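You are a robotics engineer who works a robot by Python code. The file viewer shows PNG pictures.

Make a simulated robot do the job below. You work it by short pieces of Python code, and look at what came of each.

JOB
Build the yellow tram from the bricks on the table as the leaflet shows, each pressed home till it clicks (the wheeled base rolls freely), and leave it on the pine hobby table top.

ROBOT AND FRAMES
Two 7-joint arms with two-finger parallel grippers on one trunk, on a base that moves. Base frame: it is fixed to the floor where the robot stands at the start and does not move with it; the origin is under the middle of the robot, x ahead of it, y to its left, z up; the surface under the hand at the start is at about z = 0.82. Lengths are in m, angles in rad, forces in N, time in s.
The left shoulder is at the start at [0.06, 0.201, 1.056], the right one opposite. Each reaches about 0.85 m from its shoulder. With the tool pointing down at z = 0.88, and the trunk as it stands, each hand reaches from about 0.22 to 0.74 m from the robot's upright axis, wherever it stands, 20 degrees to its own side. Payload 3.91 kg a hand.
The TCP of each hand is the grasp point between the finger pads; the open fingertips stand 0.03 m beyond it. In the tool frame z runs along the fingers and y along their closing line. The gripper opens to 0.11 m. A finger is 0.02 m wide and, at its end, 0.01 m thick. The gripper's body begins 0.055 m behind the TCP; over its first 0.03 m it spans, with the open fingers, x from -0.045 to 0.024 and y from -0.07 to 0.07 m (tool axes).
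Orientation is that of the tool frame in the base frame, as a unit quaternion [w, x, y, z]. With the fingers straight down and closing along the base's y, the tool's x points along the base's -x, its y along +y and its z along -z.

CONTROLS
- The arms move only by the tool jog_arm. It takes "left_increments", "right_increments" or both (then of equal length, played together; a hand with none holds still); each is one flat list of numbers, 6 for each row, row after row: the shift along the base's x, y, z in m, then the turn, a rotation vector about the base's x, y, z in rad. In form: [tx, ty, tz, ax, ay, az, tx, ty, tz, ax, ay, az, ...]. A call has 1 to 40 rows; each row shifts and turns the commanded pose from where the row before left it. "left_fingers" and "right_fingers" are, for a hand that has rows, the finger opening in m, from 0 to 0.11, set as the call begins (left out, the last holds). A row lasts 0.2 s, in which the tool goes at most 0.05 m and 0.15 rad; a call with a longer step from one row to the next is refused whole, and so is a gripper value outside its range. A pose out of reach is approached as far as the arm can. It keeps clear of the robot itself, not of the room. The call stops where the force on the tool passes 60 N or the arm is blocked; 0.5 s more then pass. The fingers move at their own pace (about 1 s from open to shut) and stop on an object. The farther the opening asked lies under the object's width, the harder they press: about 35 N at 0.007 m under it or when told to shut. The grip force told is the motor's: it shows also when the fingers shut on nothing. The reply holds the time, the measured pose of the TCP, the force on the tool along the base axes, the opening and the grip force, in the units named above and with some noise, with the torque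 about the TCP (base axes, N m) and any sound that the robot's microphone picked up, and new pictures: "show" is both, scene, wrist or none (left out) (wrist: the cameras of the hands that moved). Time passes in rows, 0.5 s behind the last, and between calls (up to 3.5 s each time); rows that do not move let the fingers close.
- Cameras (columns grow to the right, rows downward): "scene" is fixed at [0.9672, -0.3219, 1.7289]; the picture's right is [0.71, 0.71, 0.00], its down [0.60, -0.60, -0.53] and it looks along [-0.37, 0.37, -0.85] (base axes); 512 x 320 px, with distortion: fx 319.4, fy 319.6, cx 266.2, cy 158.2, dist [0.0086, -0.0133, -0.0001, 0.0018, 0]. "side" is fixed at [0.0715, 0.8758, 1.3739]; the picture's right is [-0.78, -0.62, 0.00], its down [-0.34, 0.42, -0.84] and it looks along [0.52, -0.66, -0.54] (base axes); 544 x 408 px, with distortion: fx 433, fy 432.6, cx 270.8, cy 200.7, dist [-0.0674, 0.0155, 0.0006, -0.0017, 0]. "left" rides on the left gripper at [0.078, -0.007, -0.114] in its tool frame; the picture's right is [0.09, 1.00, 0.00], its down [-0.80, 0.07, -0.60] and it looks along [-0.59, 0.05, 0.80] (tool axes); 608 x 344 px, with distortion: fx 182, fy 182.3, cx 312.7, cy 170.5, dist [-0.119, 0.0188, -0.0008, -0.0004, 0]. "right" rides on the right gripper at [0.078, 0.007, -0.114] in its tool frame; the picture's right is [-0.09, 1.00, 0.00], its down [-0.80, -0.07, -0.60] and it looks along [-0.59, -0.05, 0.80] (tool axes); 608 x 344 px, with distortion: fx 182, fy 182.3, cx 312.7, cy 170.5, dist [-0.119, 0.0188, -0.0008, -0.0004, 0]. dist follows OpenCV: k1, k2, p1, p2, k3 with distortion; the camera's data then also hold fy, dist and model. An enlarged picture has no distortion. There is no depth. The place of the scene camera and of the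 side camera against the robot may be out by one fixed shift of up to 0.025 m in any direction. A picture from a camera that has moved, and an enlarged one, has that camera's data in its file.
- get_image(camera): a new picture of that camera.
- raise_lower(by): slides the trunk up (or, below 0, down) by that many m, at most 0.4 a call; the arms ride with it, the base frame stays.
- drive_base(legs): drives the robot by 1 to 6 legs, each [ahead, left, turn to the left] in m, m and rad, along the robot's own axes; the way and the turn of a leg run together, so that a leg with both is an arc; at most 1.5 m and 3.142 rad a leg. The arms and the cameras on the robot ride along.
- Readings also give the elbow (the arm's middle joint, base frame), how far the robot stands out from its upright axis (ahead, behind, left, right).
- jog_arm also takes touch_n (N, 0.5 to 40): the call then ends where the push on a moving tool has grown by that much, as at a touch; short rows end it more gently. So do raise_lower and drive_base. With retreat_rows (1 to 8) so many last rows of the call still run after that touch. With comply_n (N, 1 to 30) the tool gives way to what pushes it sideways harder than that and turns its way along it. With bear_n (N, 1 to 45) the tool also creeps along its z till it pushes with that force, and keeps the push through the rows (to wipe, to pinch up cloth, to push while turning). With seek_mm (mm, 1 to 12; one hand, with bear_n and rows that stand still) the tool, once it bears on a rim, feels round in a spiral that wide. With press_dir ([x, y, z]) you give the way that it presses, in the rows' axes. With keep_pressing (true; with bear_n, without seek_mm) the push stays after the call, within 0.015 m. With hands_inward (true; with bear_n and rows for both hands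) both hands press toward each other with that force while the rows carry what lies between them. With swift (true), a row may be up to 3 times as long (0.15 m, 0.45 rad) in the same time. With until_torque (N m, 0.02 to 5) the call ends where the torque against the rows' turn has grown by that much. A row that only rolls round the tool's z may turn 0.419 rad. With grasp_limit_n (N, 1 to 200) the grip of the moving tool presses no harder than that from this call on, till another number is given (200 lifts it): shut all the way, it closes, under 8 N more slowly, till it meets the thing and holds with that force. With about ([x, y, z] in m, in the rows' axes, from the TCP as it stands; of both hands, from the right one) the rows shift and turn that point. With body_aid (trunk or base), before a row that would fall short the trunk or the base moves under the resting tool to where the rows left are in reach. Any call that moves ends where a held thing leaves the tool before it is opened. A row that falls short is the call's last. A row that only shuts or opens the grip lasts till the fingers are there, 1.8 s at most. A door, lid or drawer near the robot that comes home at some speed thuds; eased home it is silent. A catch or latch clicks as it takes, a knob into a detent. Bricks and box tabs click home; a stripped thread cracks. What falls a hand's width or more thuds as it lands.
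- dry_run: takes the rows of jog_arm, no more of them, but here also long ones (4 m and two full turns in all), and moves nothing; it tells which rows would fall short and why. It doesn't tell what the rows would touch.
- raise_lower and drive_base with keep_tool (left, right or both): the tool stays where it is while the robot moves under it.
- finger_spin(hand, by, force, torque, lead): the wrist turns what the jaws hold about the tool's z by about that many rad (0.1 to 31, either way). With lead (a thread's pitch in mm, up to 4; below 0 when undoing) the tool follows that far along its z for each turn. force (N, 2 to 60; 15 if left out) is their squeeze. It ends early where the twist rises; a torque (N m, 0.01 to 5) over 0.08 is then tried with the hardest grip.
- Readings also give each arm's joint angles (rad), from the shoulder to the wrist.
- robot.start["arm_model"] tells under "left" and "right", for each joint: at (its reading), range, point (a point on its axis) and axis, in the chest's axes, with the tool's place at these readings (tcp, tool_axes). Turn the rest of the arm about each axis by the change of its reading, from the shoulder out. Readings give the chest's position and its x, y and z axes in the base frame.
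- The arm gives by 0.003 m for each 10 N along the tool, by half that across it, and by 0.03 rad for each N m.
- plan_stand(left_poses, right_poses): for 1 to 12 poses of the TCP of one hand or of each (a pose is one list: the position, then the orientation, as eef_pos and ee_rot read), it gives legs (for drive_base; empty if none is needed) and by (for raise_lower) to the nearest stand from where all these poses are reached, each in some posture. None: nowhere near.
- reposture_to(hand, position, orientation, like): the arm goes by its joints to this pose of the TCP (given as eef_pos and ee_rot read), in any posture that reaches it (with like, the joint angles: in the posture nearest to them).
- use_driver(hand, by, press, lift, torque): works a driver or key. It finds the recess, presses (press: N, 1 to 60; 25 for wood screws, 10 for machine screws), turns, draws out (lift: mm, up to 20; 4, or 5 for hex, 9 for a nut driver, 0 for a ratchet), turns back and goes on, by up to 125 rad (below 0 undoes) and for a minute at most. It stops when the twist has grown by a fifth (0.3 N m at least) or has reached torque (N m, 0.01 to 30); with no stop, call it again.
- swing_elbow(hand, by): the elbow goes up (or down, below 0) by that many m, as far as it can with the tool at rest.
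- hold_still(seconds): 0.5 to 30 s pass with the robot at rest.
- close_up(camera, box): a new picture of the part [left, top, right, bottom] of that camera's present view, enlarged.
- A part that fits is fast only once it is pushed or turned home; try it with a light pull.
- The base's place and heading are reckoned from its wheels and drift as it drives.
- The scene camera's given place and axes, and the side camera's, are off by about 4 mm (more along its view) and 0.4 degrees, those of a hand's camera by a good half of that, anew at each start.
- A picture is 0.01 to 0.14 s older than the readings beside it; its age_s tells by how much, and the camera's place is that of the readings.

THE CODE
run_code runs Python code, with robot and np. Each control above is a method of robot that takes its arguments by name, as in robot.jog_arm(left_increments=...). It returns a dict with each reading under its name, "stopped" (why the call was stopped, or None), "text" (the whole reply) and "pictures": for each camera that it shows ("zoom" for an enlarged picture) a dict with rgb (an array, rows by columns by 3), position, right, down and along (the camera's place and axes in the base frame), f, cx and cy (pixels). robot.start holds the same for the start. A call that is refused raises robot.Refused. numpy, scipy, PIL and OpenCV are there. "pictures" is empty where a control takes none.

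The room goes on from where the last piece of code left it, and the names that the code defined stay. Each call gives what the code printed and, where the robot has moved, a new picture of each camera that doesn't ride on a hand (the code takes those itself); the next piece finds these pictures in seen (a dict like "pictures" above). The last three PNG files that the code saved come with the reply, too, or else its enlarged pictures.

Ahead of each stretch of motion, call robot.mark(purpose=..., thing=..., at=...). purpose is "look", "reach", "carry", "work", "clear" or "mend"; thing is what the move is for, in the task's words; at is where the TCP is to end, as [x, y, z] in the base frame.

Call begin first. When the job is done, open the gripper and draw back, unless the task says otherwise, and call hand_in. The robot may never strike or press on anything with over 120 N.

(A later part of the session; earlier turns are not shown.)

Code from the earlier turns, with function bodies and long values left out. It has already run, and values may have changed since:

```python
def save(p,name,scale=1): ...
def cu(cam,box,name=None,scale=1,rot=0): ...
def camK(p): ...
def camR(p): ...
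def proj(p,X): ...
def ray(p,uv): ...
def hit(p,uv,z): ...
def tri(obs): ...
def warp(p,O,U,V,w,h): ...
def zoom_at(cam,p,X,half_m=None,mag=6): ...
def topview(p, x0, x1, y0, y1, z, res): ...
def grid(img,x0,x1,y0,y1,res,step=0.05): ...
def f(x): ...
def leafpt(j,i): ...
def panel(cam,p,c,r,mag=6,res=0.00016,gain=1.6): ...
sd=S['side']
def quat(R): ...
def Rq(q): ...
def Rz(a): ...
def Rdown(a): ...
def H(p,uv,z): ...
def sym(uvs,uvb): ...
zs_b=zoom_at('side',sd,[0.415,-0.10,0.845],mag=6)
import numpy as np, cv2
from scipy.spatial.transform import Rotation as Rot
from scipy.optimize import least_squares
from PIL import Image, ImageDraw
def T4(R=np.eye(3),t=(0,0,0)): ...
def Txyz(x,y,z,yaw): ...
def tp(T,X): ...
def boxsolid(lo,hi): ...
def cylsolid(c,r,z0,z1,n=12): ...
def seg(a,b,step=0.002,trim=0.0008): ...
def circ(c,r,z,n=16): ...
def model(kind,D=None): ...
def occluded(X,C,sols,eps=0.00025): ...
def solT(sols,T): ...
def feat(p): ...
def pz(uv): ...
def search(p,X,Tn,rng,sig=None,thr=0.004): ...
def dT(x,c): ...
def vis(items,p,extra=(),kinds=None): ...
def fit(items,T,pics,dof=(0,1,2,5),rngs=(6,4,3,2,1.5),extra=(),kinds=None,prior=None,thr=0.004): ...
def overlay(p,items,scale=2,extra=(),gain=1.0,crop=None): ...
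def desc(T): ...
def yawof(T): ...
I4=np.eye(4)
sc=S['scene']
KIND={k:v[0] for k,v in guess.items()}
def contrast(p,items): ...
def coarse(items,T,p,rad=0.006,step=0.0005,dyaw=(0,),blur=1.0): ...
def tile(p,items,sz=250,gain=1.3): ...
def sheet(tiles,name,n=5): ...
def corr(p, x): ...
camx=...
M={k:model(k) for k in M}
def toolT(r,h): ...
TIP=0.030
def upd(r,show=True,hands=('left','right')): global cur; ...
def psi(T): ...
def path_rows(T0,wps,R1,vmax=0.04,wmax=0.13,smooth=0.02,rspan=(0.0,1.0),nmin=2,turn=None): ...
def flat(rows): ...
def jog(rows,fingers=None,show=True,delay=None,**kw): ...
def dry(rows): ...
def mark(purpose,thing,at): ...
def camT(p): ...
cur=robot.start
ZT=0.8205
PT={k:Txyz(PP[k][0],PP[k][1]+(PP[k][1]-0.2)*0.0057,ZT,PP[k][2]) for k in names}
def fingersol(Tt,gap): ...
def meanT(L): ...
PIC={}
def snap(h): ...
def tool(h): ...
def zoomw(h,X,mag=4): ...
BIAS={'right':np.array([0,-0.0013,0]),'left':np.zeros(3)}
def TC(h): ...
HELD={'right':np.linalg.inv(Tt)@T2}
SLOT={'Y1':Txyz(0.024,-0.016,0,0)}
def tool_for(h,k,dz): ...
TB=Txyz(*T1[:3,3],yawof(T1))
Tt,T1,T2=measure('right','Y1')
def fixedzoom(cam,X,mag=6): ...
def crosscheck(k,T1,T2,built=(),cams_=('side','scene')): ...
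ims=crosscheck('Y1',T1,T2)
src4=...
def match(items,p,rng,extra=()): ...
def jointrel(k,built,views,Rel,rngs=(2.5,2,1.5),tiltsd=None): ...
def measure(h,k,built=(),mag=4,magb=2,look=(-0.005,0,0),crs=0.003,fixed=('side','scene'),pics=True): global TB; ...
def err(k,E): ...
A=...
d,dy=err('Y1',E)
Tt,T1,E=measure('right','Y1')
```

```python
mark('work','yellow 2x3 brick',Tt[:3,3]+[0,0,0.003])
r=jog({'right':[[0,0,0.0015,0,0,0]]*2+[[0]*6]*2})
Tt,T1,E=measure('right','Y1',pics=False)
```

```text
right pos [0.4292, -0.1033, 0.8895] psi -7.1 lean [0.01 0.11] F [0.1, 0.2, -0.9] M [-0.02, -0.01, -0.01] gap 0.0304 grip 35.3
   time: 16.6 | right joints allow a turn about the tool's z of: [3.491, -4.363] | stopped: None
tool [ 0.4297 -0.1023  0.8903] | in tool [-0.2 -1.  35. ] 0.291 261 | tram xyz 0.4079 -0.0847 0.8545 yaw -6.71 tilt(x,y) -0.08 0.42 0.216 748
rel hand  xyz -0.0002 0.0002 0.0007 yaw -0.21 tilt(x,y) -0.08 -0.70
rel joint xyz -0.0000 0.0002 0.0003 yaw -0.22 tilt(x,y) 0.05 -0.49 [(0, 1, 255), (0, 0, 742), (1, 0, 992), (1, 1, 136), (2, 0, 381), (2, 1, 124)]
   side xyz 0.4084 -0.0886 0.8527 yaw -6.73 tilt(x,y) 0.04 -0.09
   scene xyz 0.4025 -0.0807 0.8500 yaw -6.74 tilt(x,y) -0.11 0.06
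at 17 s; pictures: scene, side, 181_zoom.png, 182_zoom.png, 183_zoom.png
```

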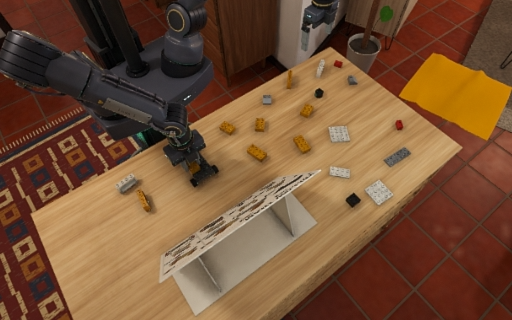

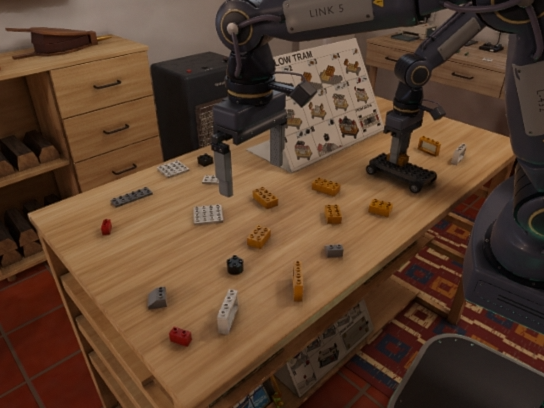

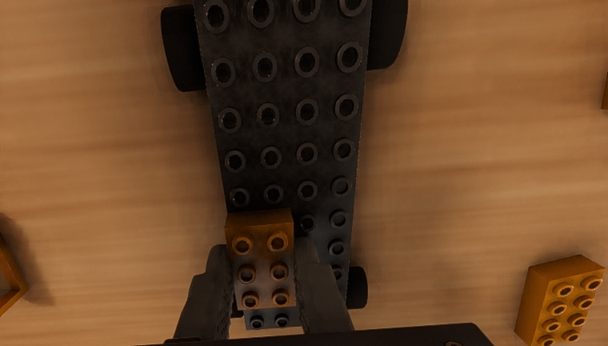

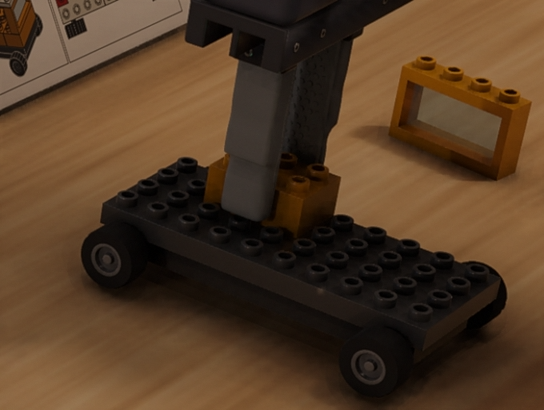

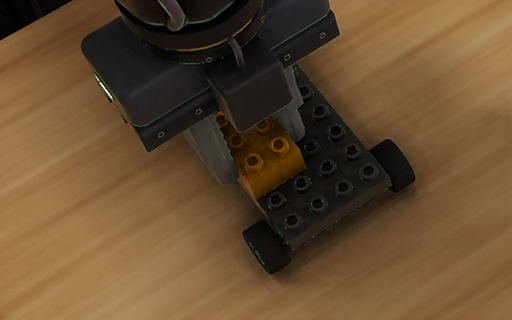

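```python
def toolavg(h):
    A=tool(h); B=toolT(cur,h); B=B.copy(); B[:3,3]-=B[:3,:3]@BIAS[h]; T=meanT([A,B]); return T
mark('work','yellow 2x3 brick',Tt[:3,3]-[0,0,0.003])
jog({'right':[[0,0,-0.003,0,0,0]]},show=False)
BUILT=['Y1']
PT['WW1']=Txyz(0.3215,-0.2827,ZT,np.radians(89.5)); PT['YW1']=Txyz(0.408,-0.278,ZT,np.radians(-14.5))
Tr=toolavg('right'); Tl=toolavg('left'); p0=Tr[:3,3]
gw=PT['WW1'][:3,3]; hr=[gw[0],gw[1],ZT+0.043+0.022+TIP]
rr=path_rows(Tr,[p0+[0,0,0.07],[hr[0],hr[1],0.965],hr],Rdown(np.radians(-0.5)),smooth=0.015,rspan=(0.2,0.9))
g=PT['Y2']; hl=[g[0,3],g[1,3],ZT+0.0235+0.022+TIP]
rl=path_rows(Tl,[[hl[0],hl[1]+0.01,0.95],hl],Rdown(yawof(g)-np.pi/2),rspan=(0,0.9))
print(len(rr),len(rl),dry({'right':rr,'left':rl}))
mark('clear','yellow 2x3 brick',p0)
jog({'right':np.zeros(6)},{'right':0.082})
mark('reach','second yellow 2x3 brick',hl)
jog({'right':rr,'left':rl},{'left':0.066})
print(hl,toolavg('left')[:3,3]); print(hr,toolavg('right')[:3,3])
def locate(h,k,mag=4,rad=0.005,name='z1.png'):
    m=M[KIND[k]]; z=zoomw(h,PT[k][:3,3]+[0,0,m['H']*0.6],mag=mag); it=[(m,I4)]
    z['occ']+=[s for o in PT if o!=k and o not in BUILT and np.linalg.norm(PT[o][:3,3]-PT[k][:3,3])<0.1 for s in solT(M[KIND[o]]['sol'][:1],PT[o])]
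    T=coarse(it,PT[k],z,rad); T,st=fit(it,T,[z],rngs=(6,4,3,2,2))
    Tc=camT(z)@np.linalg.inv(TC(h)); print(k,desc(T),st['med'],st['n'],'was',np.round(PT[k][:2,3],4))
    if name: overlay(z,[(m,T)],gain=1.3).save(name)
    return T,Tc
T,Tc=locate('left','Y2')
```

```text
10 18 every row is in reach
right pos [0.4277, -0.1018, 0.8868] psi -7.2 lean [-0.01 -0.11] F [-0.1, -0.3, 0.4] M [0.01, 0.05, 0.02] gap 0.0822 grip 0.1
   time: 18.3 | right joints allow a turn about the tool's z of: [3.491, -4.363] | stopped: None
right pos [0.3207, -0.284, 0.9163] psi -0.6 lean [-0.12 -0.34] F [0.9, -0.5, -0.8] M [0.01, 0.02, 0.01] gap 0.0822 grip 0.0
left pos [0.3744, 0.0906, 0.8943] psi -78.8 lean [0. 0.] F [0.2, -0.1, 0.9] M [0.01, 0.0, -0.02] gap 0.0657 grip 0.0
   time: 22.9 | left joints allow a turn about the tool's z of: [2.967, -5.061] | right joints allow a turn about the tool's z of: [2.793, -3.84] | stopped: None
[np.float64(0.37650931578396896), np.float64(0.0910442233408427), 0.896] [0.37442288 0.08965341 0.89399115]
[np.float64(0.3215), np.float64(-0.2827), 0.9155000000000001] [ 0.32065205 -0.28282735  0.91596065]
Y2 xyz 0.3773 0.0912 0.8202 yaw 10.97 tilt(x,y) 0.00 0.00 0.293 288 was [0.3765 0.091 ]
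at 23 s; pictures: scene, side, z1.png
```

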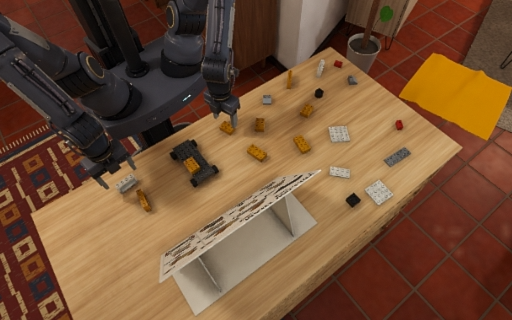

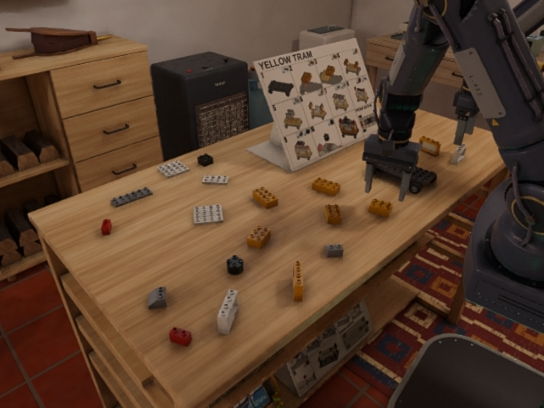

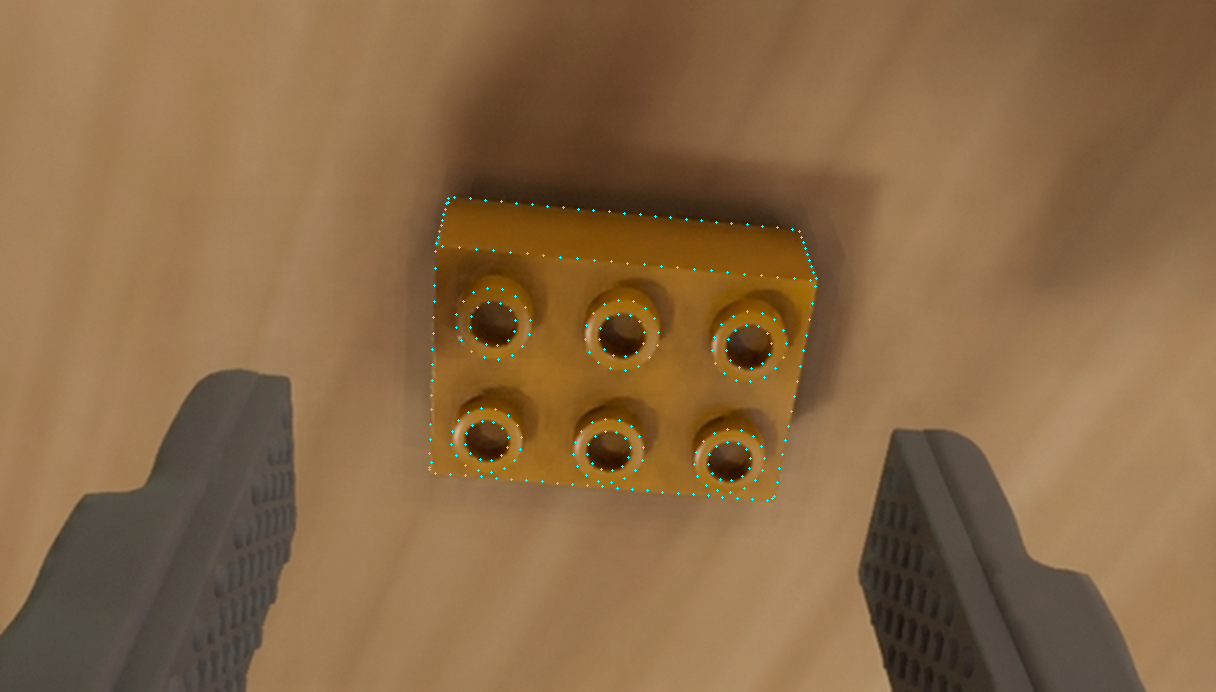

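```python
def grab(h,k,T,Tc,dpsi,tipz,thing,off=(0,0),grip=0.0,**kw):
    zt=0.5*(T[2,3]+ZT)
    tg=tp(T,[off[0],off[1],0]); tg[2]=zt+tipz+TIP
    ps=yawof(T)+dpsi; ps=psi(Tc)+(ps-psi(Tc)+np.pi)%(2*np.pi)-np.pi
    mark('reach',thing,tg)
    dz=Tc[2,3]-tg[2]
    rows=path_rows(Tc,[tg+[0,0,dz*0.5],tg],Rdown(ps),vmax=0.018,smooth=0.004,rspan=(0,0.6))
    jog({h:rows},show=False,**kw)
    jog({h:np.zeros(6)},{h:grip})
    return inhand(h,k,T)
def inhand(h,k,T):
    m=M[KIND[k]]; p,Tt=snap(h); z=zoomw(h,T[:3,3]+[0,0,m['H']*0.6],mag=4 if m['L']<4 else 3)
    T2=coarse([(m,I4)],T,z,0.003); T2,st=fit([(m,I4)],T2,[z],dof=(0,1,2,5))
    Tt=camT(z)@np.linalg.inv(TC(h)); HELD[h]=np.linalg.inv(Tt)@T2
    print('held',desc(T2),st['med'],'| in tool',np.round(HELD[h][:3,3]*1e3,1),'tilt',np.round(np.degrees(HELD[h][:2,2]),2))
    overlay(z,[(m,T2)],gain=1.3).save('z1.png'); return T2
def carry(h,k,thing,dz=0.013,off=(0,0),zsafe=None,via=(),rspan=(0.15,0.85),turn=None,go=True,other=None,otherf=None):
    Tt=toolavg(h); G=TB@T4(t=(off[0],off[1],dz))@SLOT[k]@np.linalg.inv(HELD[h])
    p0=Tt[:3,3]; p1=G[:3,3]; zs=zsafe if zsafe is not None else p1[2]+0.035
    R1=Rdown(psi(G)); G2=T4(R1,(0,0,0)); p1=(TB@T4(t=(off[0],off[1],dz))@SLOT[k])[:3,3]-R1@HELD[h][:3,3]
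    rows=path_rows(Tt,[[p0[0],p0[1],zs]]+list(via)+[[p1[0],p1[1],zs],p1+[0,0,0.006]],R1,smooth=0.011,rspan=rspan,turn=turn)
    rows=np.vstack([rows,[0,0,-0.004,0,0,0],[0,0,-0.002,0,0,0]])
    a={h:rows}; a.update(other or {})
    t=dry(a); print(len(rows),'rows; psi',round(np.degrees(psi(G)),1),np.round(p1,4),t)
    if go and t.startswith('every row'):
        mark('carry',thing,p1); jog(a,otherf)
    return rows
SLOT.update({'Y2':Txyz(0.024,0.016,0,0),'Y3':Txyz(-0.024,-0.016,0,0),'Y4':Txyz(-0.024,0.016,0,0)})
T2=grab('left','Y2',T,Tc,-np.pi/2,0.008,'second yellow 2x3 brick')
# tram pose from the left camera before carrying
def tramfit(h,mag=2,look=(0,0,0),rad=0.006,name='z2.png',extra=()):
    global TB
    zb=zoomw(h,tp(TB,look),mag=mag); zb['occ']+=list(extra); it=[(M['base'],I4)]+[(M[KIND[b]],SLOT[b]) for b in BUILT]
    T1=coarse(it,TB,zb,rad); T1,s1=fit(it,T1,[zb],rngs=(4,3,2,1.5)); print('tram',desc(T1),s1['med'],s1['n'])
    if name: overlay(zb,[(a,T1@b) for a,b in it],gain=1.5).save(name)
    return T1
TB=Txyz(0.408,-0.0835,0.852,np.radians(-6.7))
z=fixedzoom('scene',TB[:3,3]); it=[(M['base'],I4)]+[(M[KIND[b]],SLOT[b]) for b in BUILT]
A=coarse(it,T4(t=(0,0,-0.004))@TB,z,0.008); A,s=fit(it,A,[z],dof=(0,1,5),rngs=(2,2)); print('scene',desc(A),s)
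```

```text
left pos [0.377, 0.0909, 0.8614] psi -79.3 lean [0.22 0.26] F [0.6, -0.7, -0.2] M [0.0, -0.02, -0.03] gap 0.0463 grip 35.4
   time: 25.5 | left joints allow a turn about the tool's z of: [2.967, -5.061] | stopped: None
held xyz 0.3774 0.0912 0.8203 yaw 10.28 tilt(x,y) 0.00 0.00 0.313 | in tool [ 0.  -0.3 40.1] tilt [0.13 0.25]
scene xyz 0.4021 -0.0801 0.8480 yaw -6.86 tilt(x,y) 0.00 0.00 {'n': 1434, 'med': 0.163, 'sd': array([0.016, 0.013, 0.028])}
at 26 s; pictures: scene, side, z1.png
```

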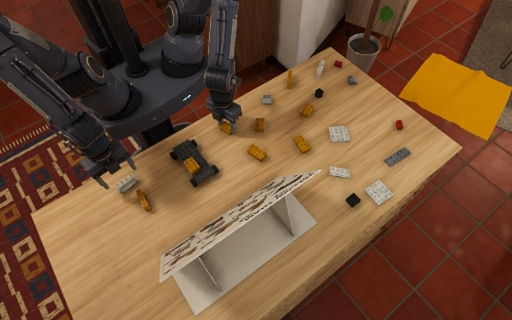

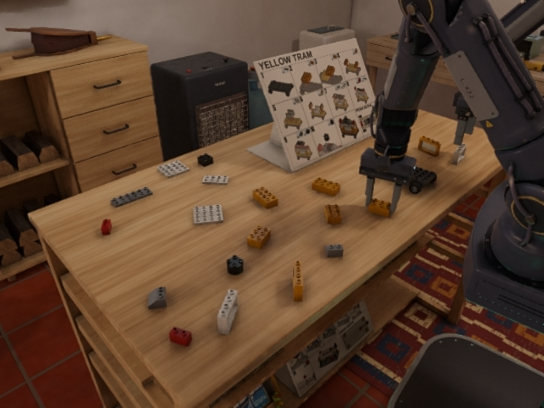

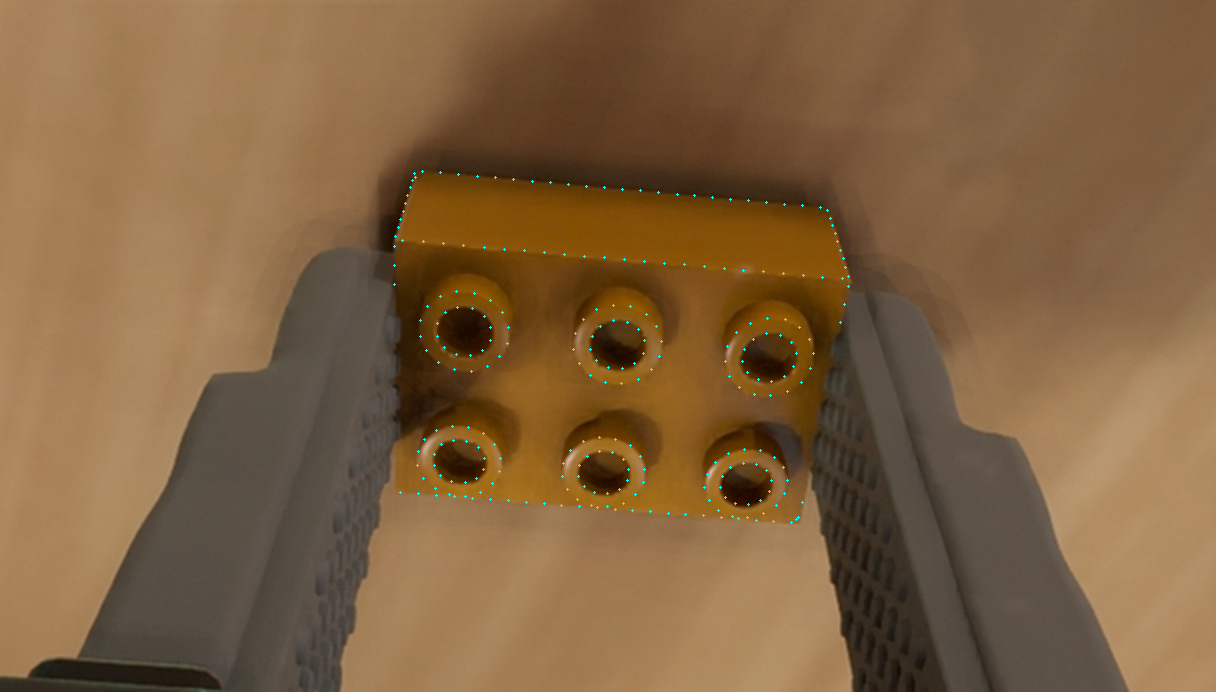

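```python
TB=Txyz(0.4078,-0.0832,0.852,np.radians(-6.75))
rows=carry('left','Y2','second yellow 2x3 brick',dz=0.014,off=(0,0.004))
Tt,T1,E=measure('left','Y2',BUILT,look=(0,0,0.005),crs=0.005)
```

```text
12 rows; psi -96.2 [ 0.4342 -0.0662  0.9061] every row is in reach
left pos [0.4355, -0.0667, 0.9061] psi -96.3 lean [-0.34 -0.31] F [-0.2, 0.1, -0.5] M [0.01, -0.02, 0.02] gap 0.0463 grip 34.9
   time: 28.4 | left joints allow a turn about the tool's z of: [2.618, -4.712] | stopped: None
tool [ 0.4347 -0.0674  0.9058] | in tool [ 0.2 -0.1 39.8] 0.401 266 | tram xyz 0.4066 -0.0837 0.8520 yaw -7.21 tilt(x,y) -0.25 0.08 0.276 790
rel hand  xyz 0.0016 0.0037 0.0139 yaw 0.50 tilt(x,y) 0.30 0.15
rel joint xyz 0.0016 0.0034 0.0133 yaw 0.52 tilt(x,y) 0.32 -0.00 [(0, 1, 255), (0, 0, 783), (1, 0, 914), (1, 1, 210), (2, 0, 694), (2, 1, 16)]
   side xyz 0.4083 -0.0881 0.8509 yaw -6.83 tilt(x,y) -0.13 -0.01
   scene xyz 0.4035 -0.0807 0.8502 yaw -6.91 tilt(x,y) -0.25 0.10
at 28 s; pictures: scene, side, z1.png, z2.png, z3.png
```

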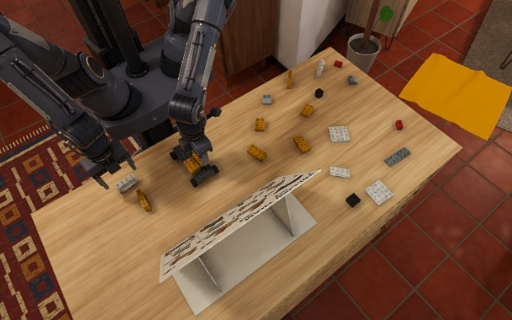

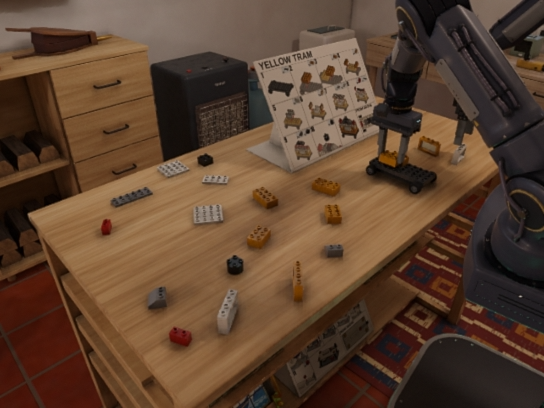

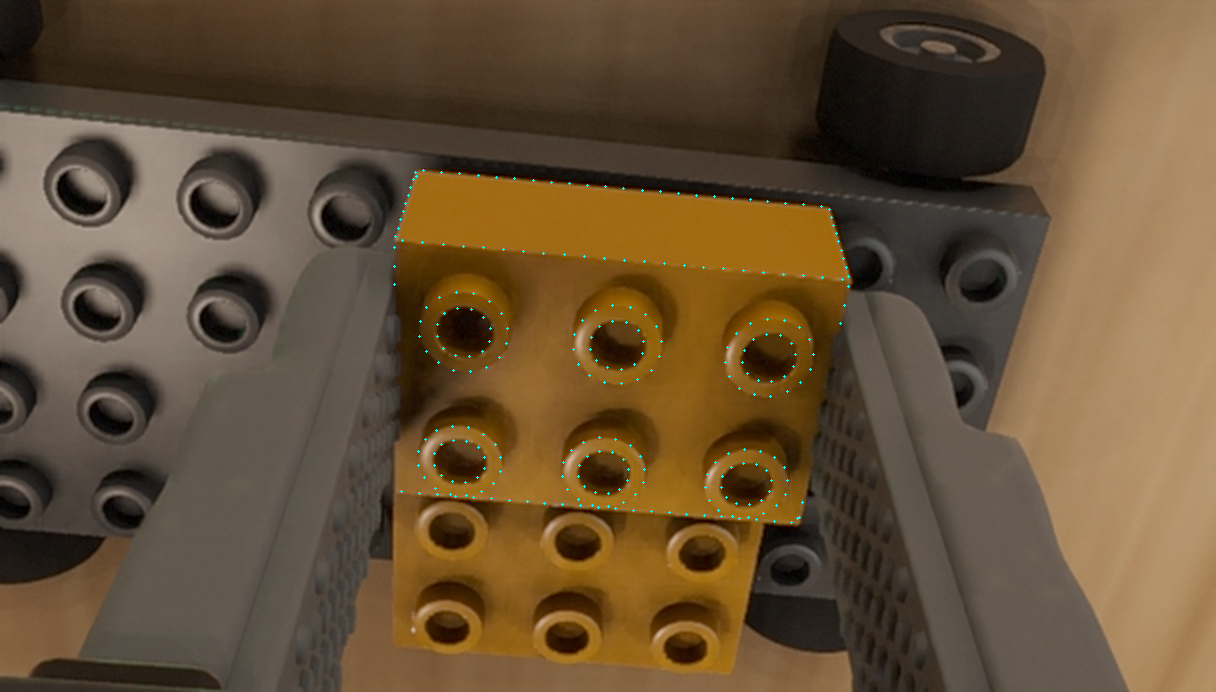

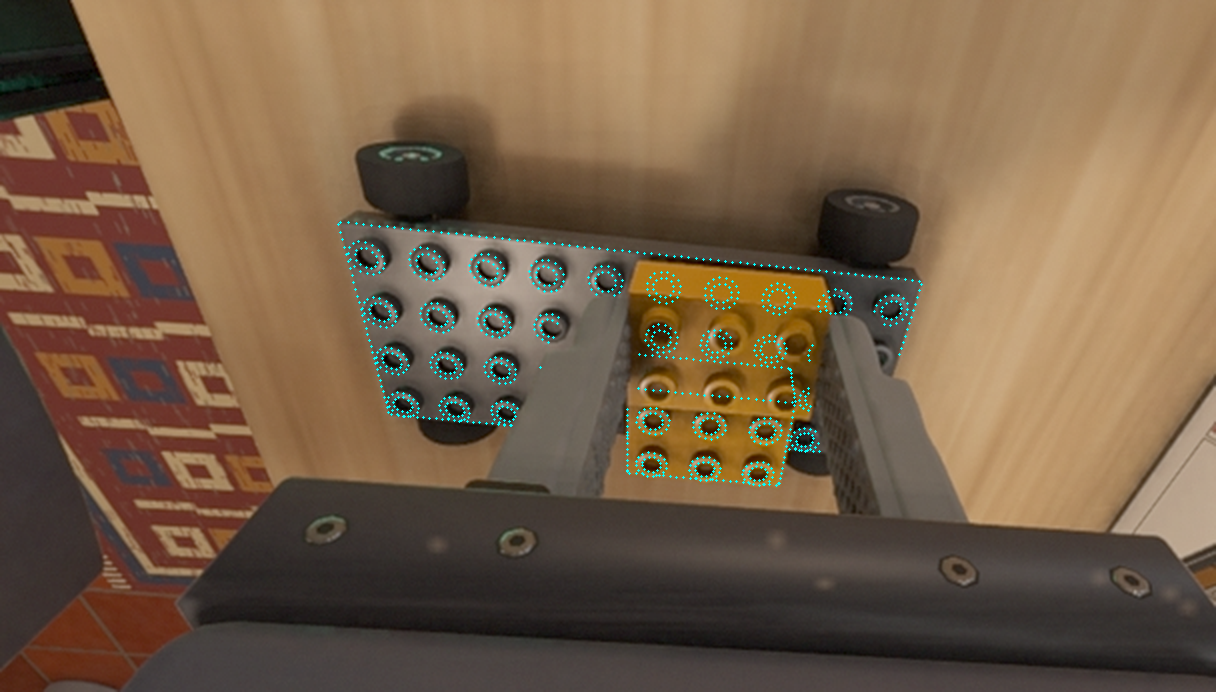

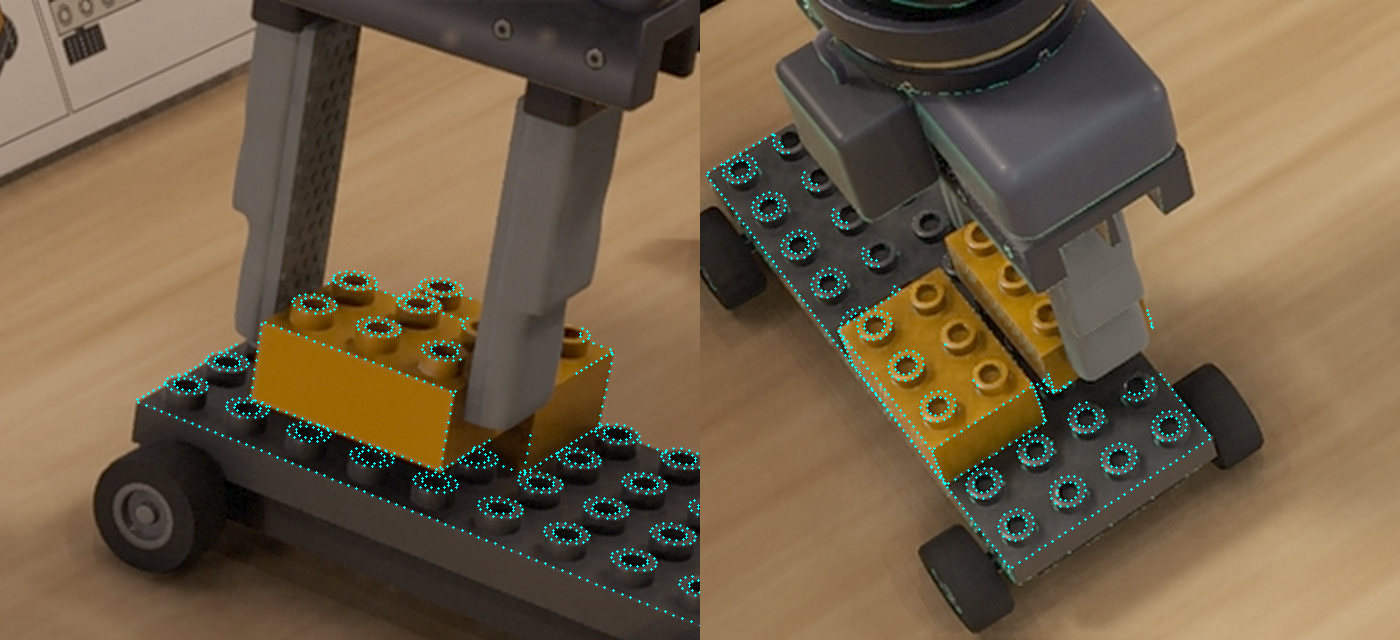

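```python
def align(h,k,E,thing,zto=0.0075,built=None,keep=(0,0),tilt=False,**kw):
    d,dy=err(k,E); d=d+TB[:3,:3]@np.array([keep[0],keep[1],0]); dz=min(zto-E[2,3],0)
    Tt=toolT(cur,h); rv=np.array([0,0,dy])
    if tilt: rv=(TB@SLOT[k])[:3,:3]@Rot.from_matrix(E[:3,:3].T).as_rotvec()
    d[:2]-=np.cross(rv,Tt[:3,:3]@HELD[h][:3,3])[:2]
    mark('carry',thing,Tt[:3,3]+[d[0],d[1],dz])
    rows=[np.r_[d[0]*.6,d[1]*.6,dz*.25,rv*.6],np.r_[d[0]*.4,d[1]*.4,dz*.35,rv*.4],[0,0,dz*.4,0,0,0]]
    jog({h:rows})
    return measure(h,k,BUILT if built is None else built,**kw)
Tt,T1,E=align('left','Y2',E,'second yellow 2x3 brick',look=(0,0,0.005),pics=False)
Image.fromarray(PIC['left']['rgb']).save('z1.png')
```

```text
left pos [0.4322, -0.0692, 0.9004] psi -96.3 lean [-0.34 -0.31] F [0.3, 0.6, -0.3] M [0.03, 0.02, -0.03] gap 0.0463 grip 35.2
   time: 29.2 | left joints allow a turn about the tool's z of: [2.618, -4.712] | stopped: None
tool [ 0.4324 -0.0707  0.9014] | in tool [ 0.  -0.3 39.7] 0.389 260 | tram xyz 0.4062 -0.0842 0.8527 yaw -7.17 tilt(x,y) -0.08 0.08 0.261 760
rel hand  xyz -0.0002 0.0004 0.0090 yaw 0.47 tilt(x,y) 0.41 0.17
rel joint xyz -0.0002 0.0001 0.0083 yaw 0.58 tilt(x,y) 0.31 -0.00 [(0, 1, 248), (0, 0, 755), (1, 0, 862), (1, 1, 202), (2, 0, 638), (2, 1, 18)]
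   side xyz 0.4088 -0.0888 0.8506 yaw -6.81 tilt(x,y) -0.16 0.02
   scene xyz 0.4039 -0.0808 0.8506 yaw -6.92 tilt(x,y) -0.28 0.03
at 29 s; pictures: scene, side, z1.png
```

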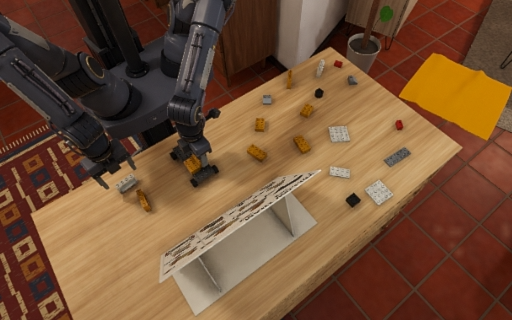

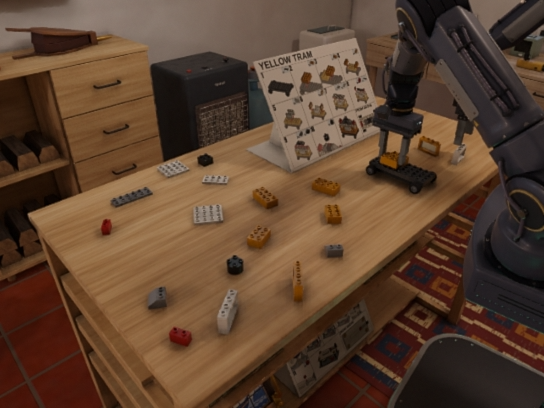

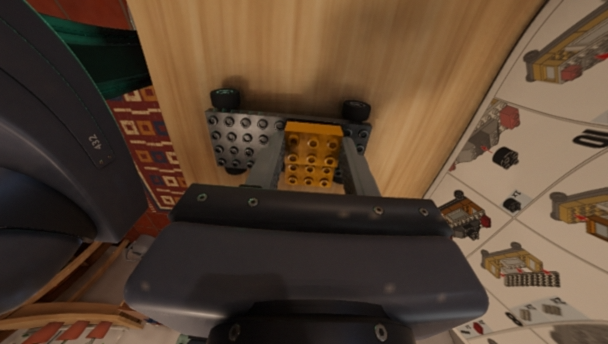

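```python
def press(h,k,E,thing,force=28,corr_=True,built=None,**kw):
    d,dy=err(k,E); Tt=toolT(cur,h)
    if not corr_: d[:2]=0; dy=0
    mark('work',thing,Tt[:3,3]+d)
    n=int(np.ceil((E[2,3]+force*0.00048+0.002)/0.002))
    rows=[[d[0],d[1],-0.001,0,0,dy*0.5]]+[[0,0,-0.002,0,0,0]]*n
    r=jog({h:rows},touch_n=force)
    return measure(h,k,BUILT if built is None else built,**kw)
Tt,T1,E=press('left','Y2',E,'second yellow 2x3 brick',look=(0,0,0.005))
```

```text
left pos [0.4333, -0.0698, 0.8955] psi -97.0 lean [-0.17 -0.15] F [-0.3, 0.7, -0.8] M [-0.01, -0.02, 0.03] gap 0.0463 grip 34.6
   time: 31.8 | left joints allow a turn about the tool's z of: [2.618, -4.712] | stopped in row 10 (left hand): the force on the tool changed by as much as was asked; the commanded pose now lies on the row's line, as far along as the tool got | stopped: stopped in row 10 (left hand): the force on the tool changed by as much as was asked; the commanded pose now lies on the row's line, as far along as the tool got
tool [ 0.4328 -0.0691  0.8956] | in tool [-0.1 -0.3 39.5] 0.36 262 | tram xyz 0.4064 -0.0825 0.8518 yaw -7.19 tilt(x,y) -0.14 0.22 0.264 723
rel hand  xyz 0.0001 0.0004 0.0042 yaw -0.10 tilt(x,y) 0.24 -0.18
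rel joint xyz 0.0001 0.0001 0.0035 yaw 0.06 tilt(x,y) 0.11 -0.11 [(0, 1, 253), (0, 0, 721), (1, 0, 813), (1, 1, 214), (2, 0, 615), (2, 1, 18)]
   side xyz 0.4093 -0.0887 0.8507 yaw -6.89 tilt(x,y) -0.18 0.10
   scene xyz 0.4046 -0.0810 0.8505 yaw -6.97 tilt(x,y) -0.28 -0.00
at 32 s; pictures: scene, side, z1.png, z2.png, z3.png
```

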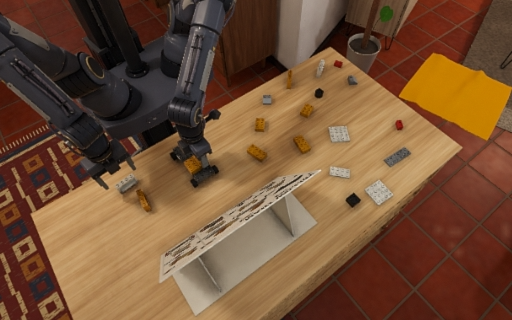

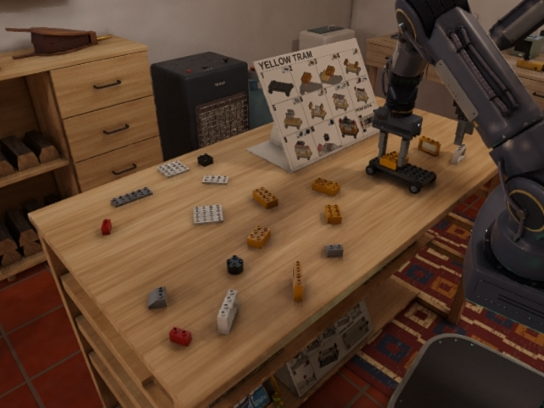

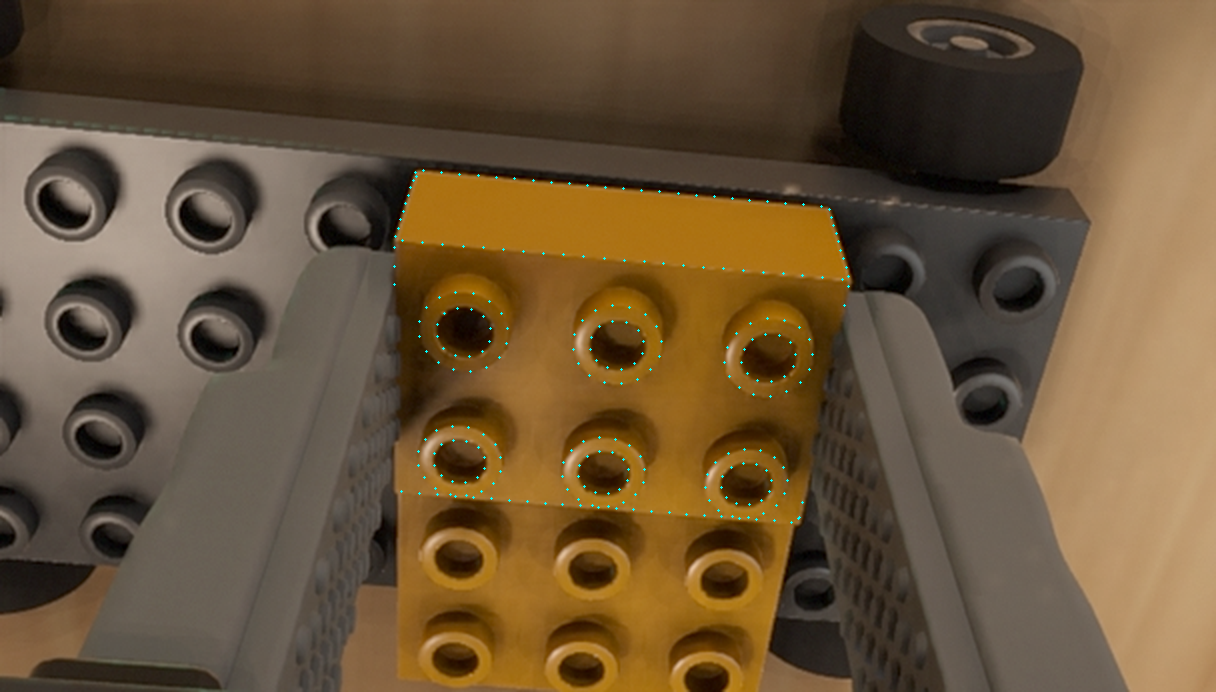

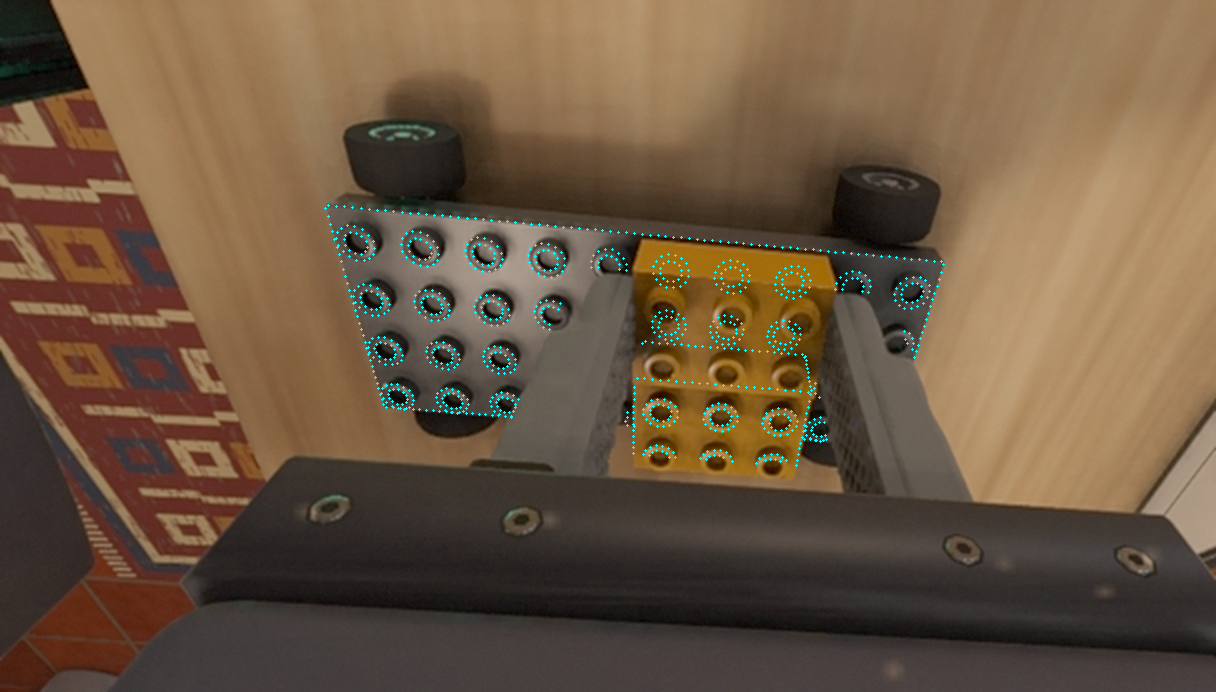

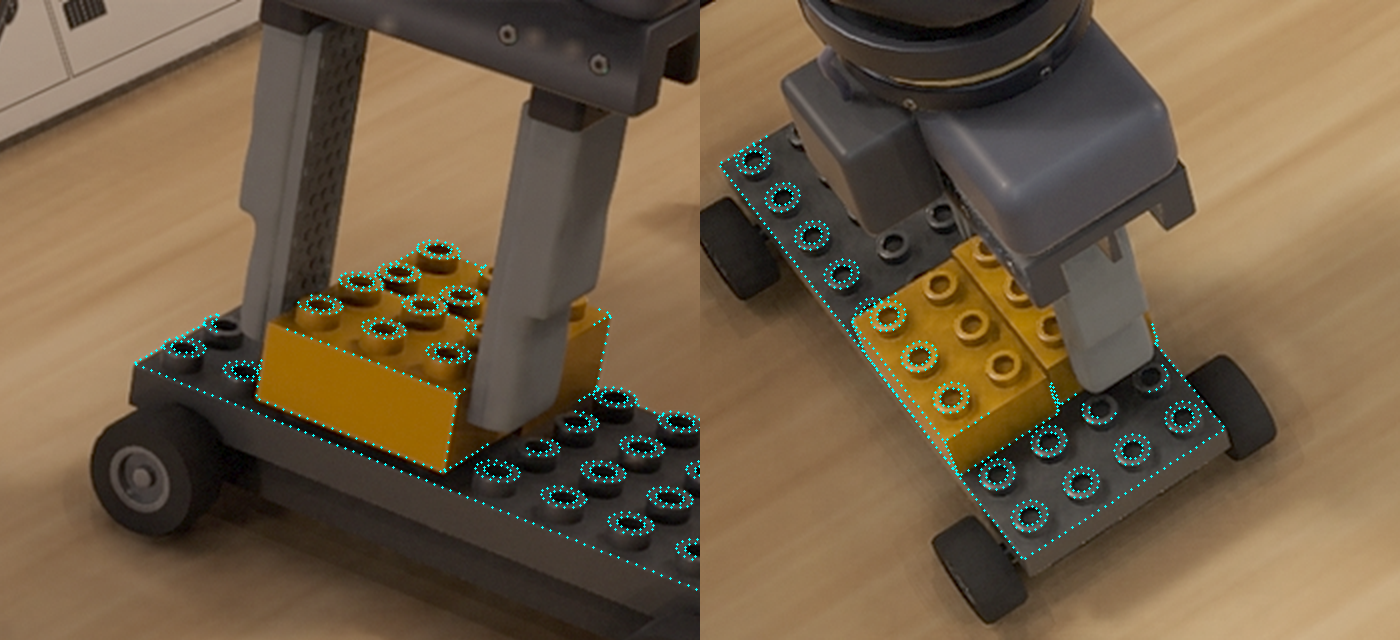

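```python
Tt,T1,E=press('left','Y2',E,'second yellow 2x3 brick',force=38,corr_=False,look=(0,0,0.005),pics=False)
save(fixedzoom('side',TB[:3,3]),'z1.png',2)
```

```text
left pos [0.4342, -0.0697, 0.8922] psi -97.0 lean [-0.17 -0.15] F [-0.4, -1.4, 0.2] M [-0.01, -0.02, 0.03] gap 0.0463 grip 35.0
   time: 34.8 | left joints allow a turn about the tool's z of: [2.618, -4.712] | heard: click | stopped in row 13 (left hand): the force on the tool changed by as much as was asked; the commanded pose now lies on the row's line, as far along as the tool got | stopped: stopped in row 13 (left hand): the force on the tool changed by as much as was asked; the commanded pose now lies on the row's line, as far along as the tool got
tool [ 0.4336 -0.0712  0.892 ] | in tool [-0.2 -0.3 39.6] 0.338 266 | tram xyz 0.4073 -0.0846 0.8515 yaw -7.19 tilt(x,y) -0.16 0.26 0.278 714
rel hand  xyz 0.0001 0.0003 0.0009 yaw 0.02 tilt(x,y) 0.09 -0.23
rel joint xyz 0.0001 -0.0000 0.0002 yaw 0.06 tilt(x,y) 0.12 -0.21 [(0, 1, 256), (0, 0, 708), (1, 0, 816), (1, 1, 209), (2, 0, 600), (2, 1, 10)]
   side xyz 0.4097 -0.0890 0.8509 yaw -6.90 tilt(x,y) -0.13 0.09
   scene xyz 0.4053 -0.0818 0.8507 yaw -7.02 tilt(x,y) -0.23 0.02
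at 35 s; pictures: scene, side, z1.png
```

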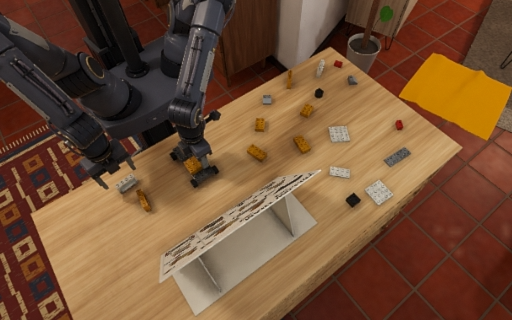

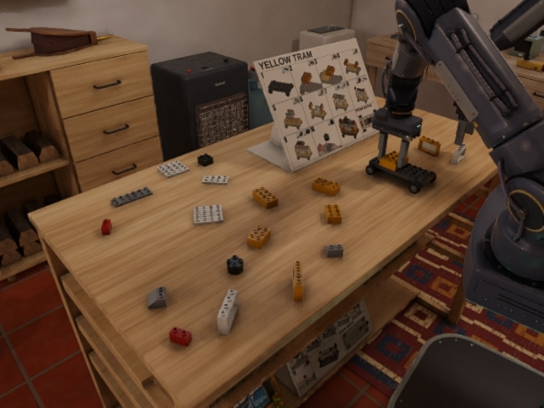

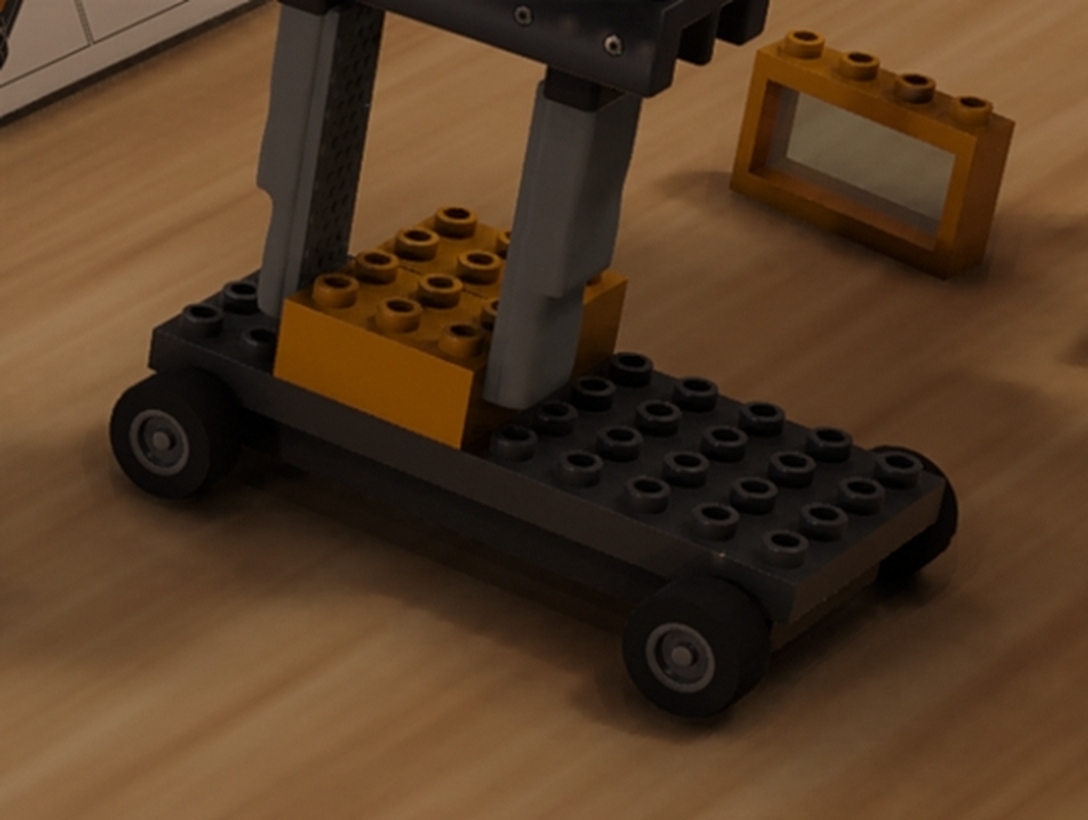

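```python
def release(h,k,thing,gap):
    mark('clear',thing,cur[h+'_eef_pos']); jog({h:np.zeros(6)},{h:gap},show=False)
    if k and k not in BUILT: BUILT.append(k)
def reach(h,k,dpsi,thing,gap=None,zsafe=None,lift=0.04,hover=0.018,via=(),turn=None,rspan=(0.15,0.9),go=True,other=None,otherf=None):
    Tt=toolavg(h); p0=Tt[:3,3]; g=PT[k]; m=M[KIND[k]]
    hv=np.array([g[0,3],g[1,3],ZT+m['H']+0.0043+hover+TIP]); zs=zsafe if zsafe is not None else p0[2]+lift
    z2=max(hv[2]+0.03,min(zs,0.93))
    rows=path_rows(Tt,[[p0[0],p0[1],zs]]+list(via)+[[hv[0],hv[1],z2],hv],Rdown(yawof(g)+dpsi),smooth=0.012,rspan=rspan,turn=turn)
    a={h:rows}; a.update(other or {}); t=dry(a); print(len(rows),'rows',np.round(hv,4),t)
    f=dict(otherf or {})
    if gap: f[h]=gap
    if go and t.startswith('every row'):
        mark('reach',thing,hv); jog(a,f); return locate(h,k)
release('left','Y2','second yellow 2x3 brick',0.058)
T,Tc=reach('left','Y3',0,'third yellow 2x3 brick')
```

```text
13 rows [0.4482 0.1816 0.8917] every row is in reach
left pos [0.4495, 0.1813, 0.8909] psi -49.9 lean [ 0.1  -0.05] F [0.5, -0.4, 0.0] M [0.0, 0.02, 0.03] gap 0.0585 grip 0.0
   time: 38.6 | left joints allow a turn about the tool's z of: [2.967, -4.712] | stopped: None
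Y3 xyz 0.4487 0.1817 0.8204 yaw -50.42 tilt(x,y) 0.00 0.00 0.322 287 was [0.4482 0.1816]
at 39 s; pictures: scene, side, z1.png
```

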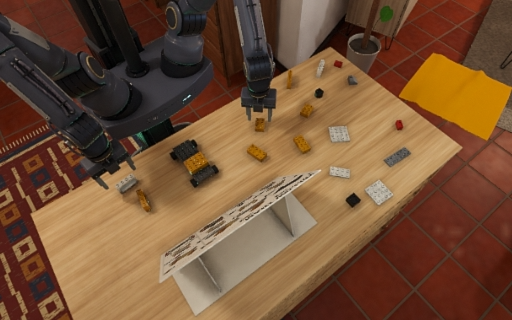

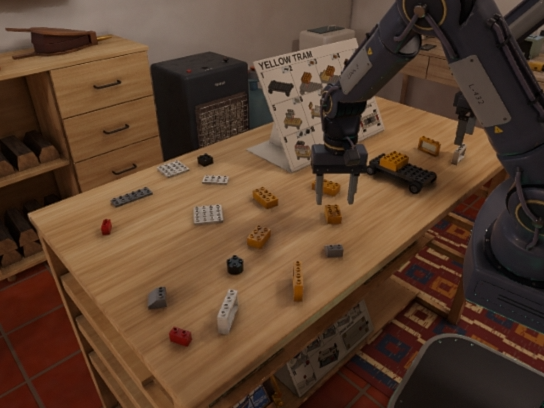

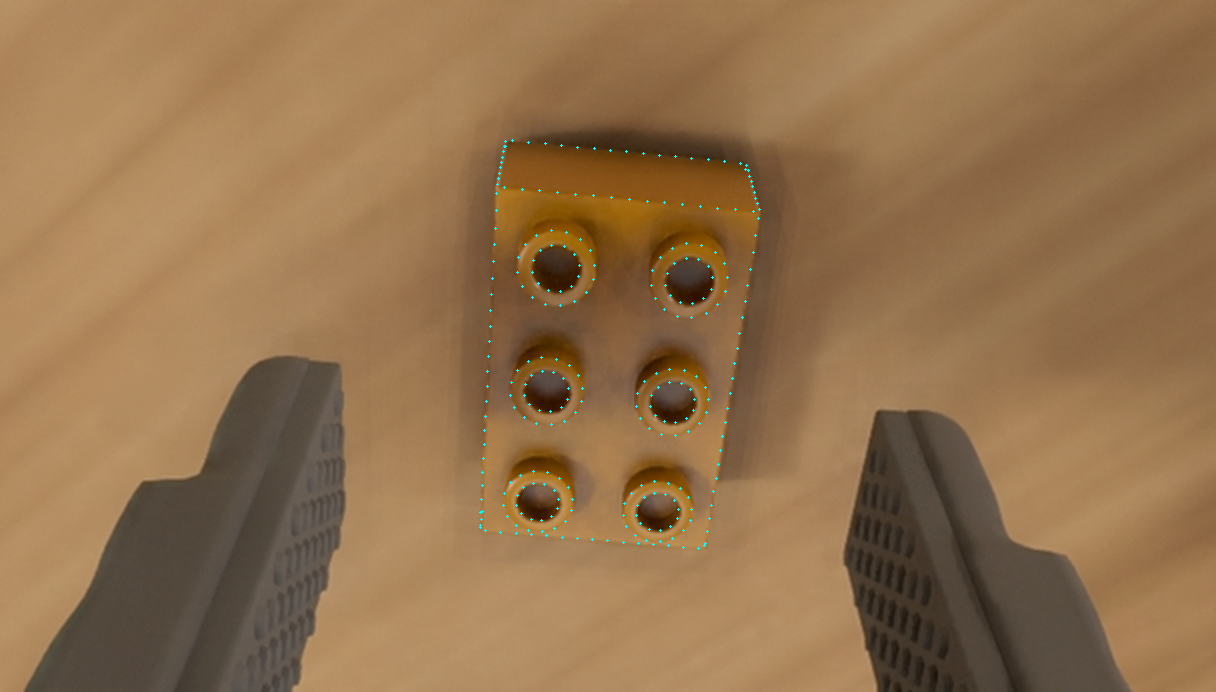

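```python
nm='third yellow 2x3 brick'
T2=grab('left','Y3',T,Tc,0,0.008,nm)
rows=carry('left','Y3',nm,dz=0.014,off=(-0.004,0))
Tt,T1,E=measure('left','Y3',BUILT,look=(-0.02,0,0.005),crs=0.005)
```

```text
left pos [0.4498, 0.1809, 0.8592] psi -50.4 lean [-0.1   0.05] F [0.0, 0.5, 0.8] M [0.04, -0.04, 0.0] gap 0.0303 grip 34.7
   time: 40.9 | left joints allow a turn about the tool's z of: [2.967, -4.712] | stopped: None
held xyz 0.4481 0.1803 0.8207 yaw -50.30 tilt(x,y) 0.00 0.00 0.386 | in tool [ 0.  -0.4 38. ] tilt [ 0.01 -0.16]
16 rows; psi -7.3 [ 0.3776 -0.0965  0.9037] every row is in reach
left pos [0.3783, -0.096, 0.9027] psi -7.3 lean [ 0.1  -0.24] F [-0.3, -0.8, 0.6] M [-0.02, 0.01, 0.01] gap 0.0303 grip 34.8
   time: 44.4 | left joints allow a turn about the tool's z of: [4.363, -3.142] | stopped: None
tool [ 0.376  -0.0954  0.9038] | in tool [ 0.  -0.3 38. ] 0.273 257 | tram xyz 0.4052 -0.0842 0.8528 yaw -7.42 tilt(x,y) -0.17 0.74 0.191 466
rel hand  xyz -0.0034 0.0005 0.0130 yaw 0.30 tilt(x,y) -0.10 -1.00
rel joint xyz -0.0034 0.0004 0.0132 yaw 0.18 tilt(x,y) -0.19 -0.35 [(0, 1, 249), (0, 0, 461), (1, 0, 1191), (1, 1, 153), (2, 0, 1016), (2, 1, 153)]
   side xyz 0.4080 -0.0865 0.8518 yaw -7.04 tilt(x,y) -0.08 -0.02
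   scene xyz 0.4038 -0.0809 0.8502 yaw -7.01 tilt(x,y) -0.08 0.06
at 44 s; pictures: scene, side, z1.png, z2.png, z3.png
```

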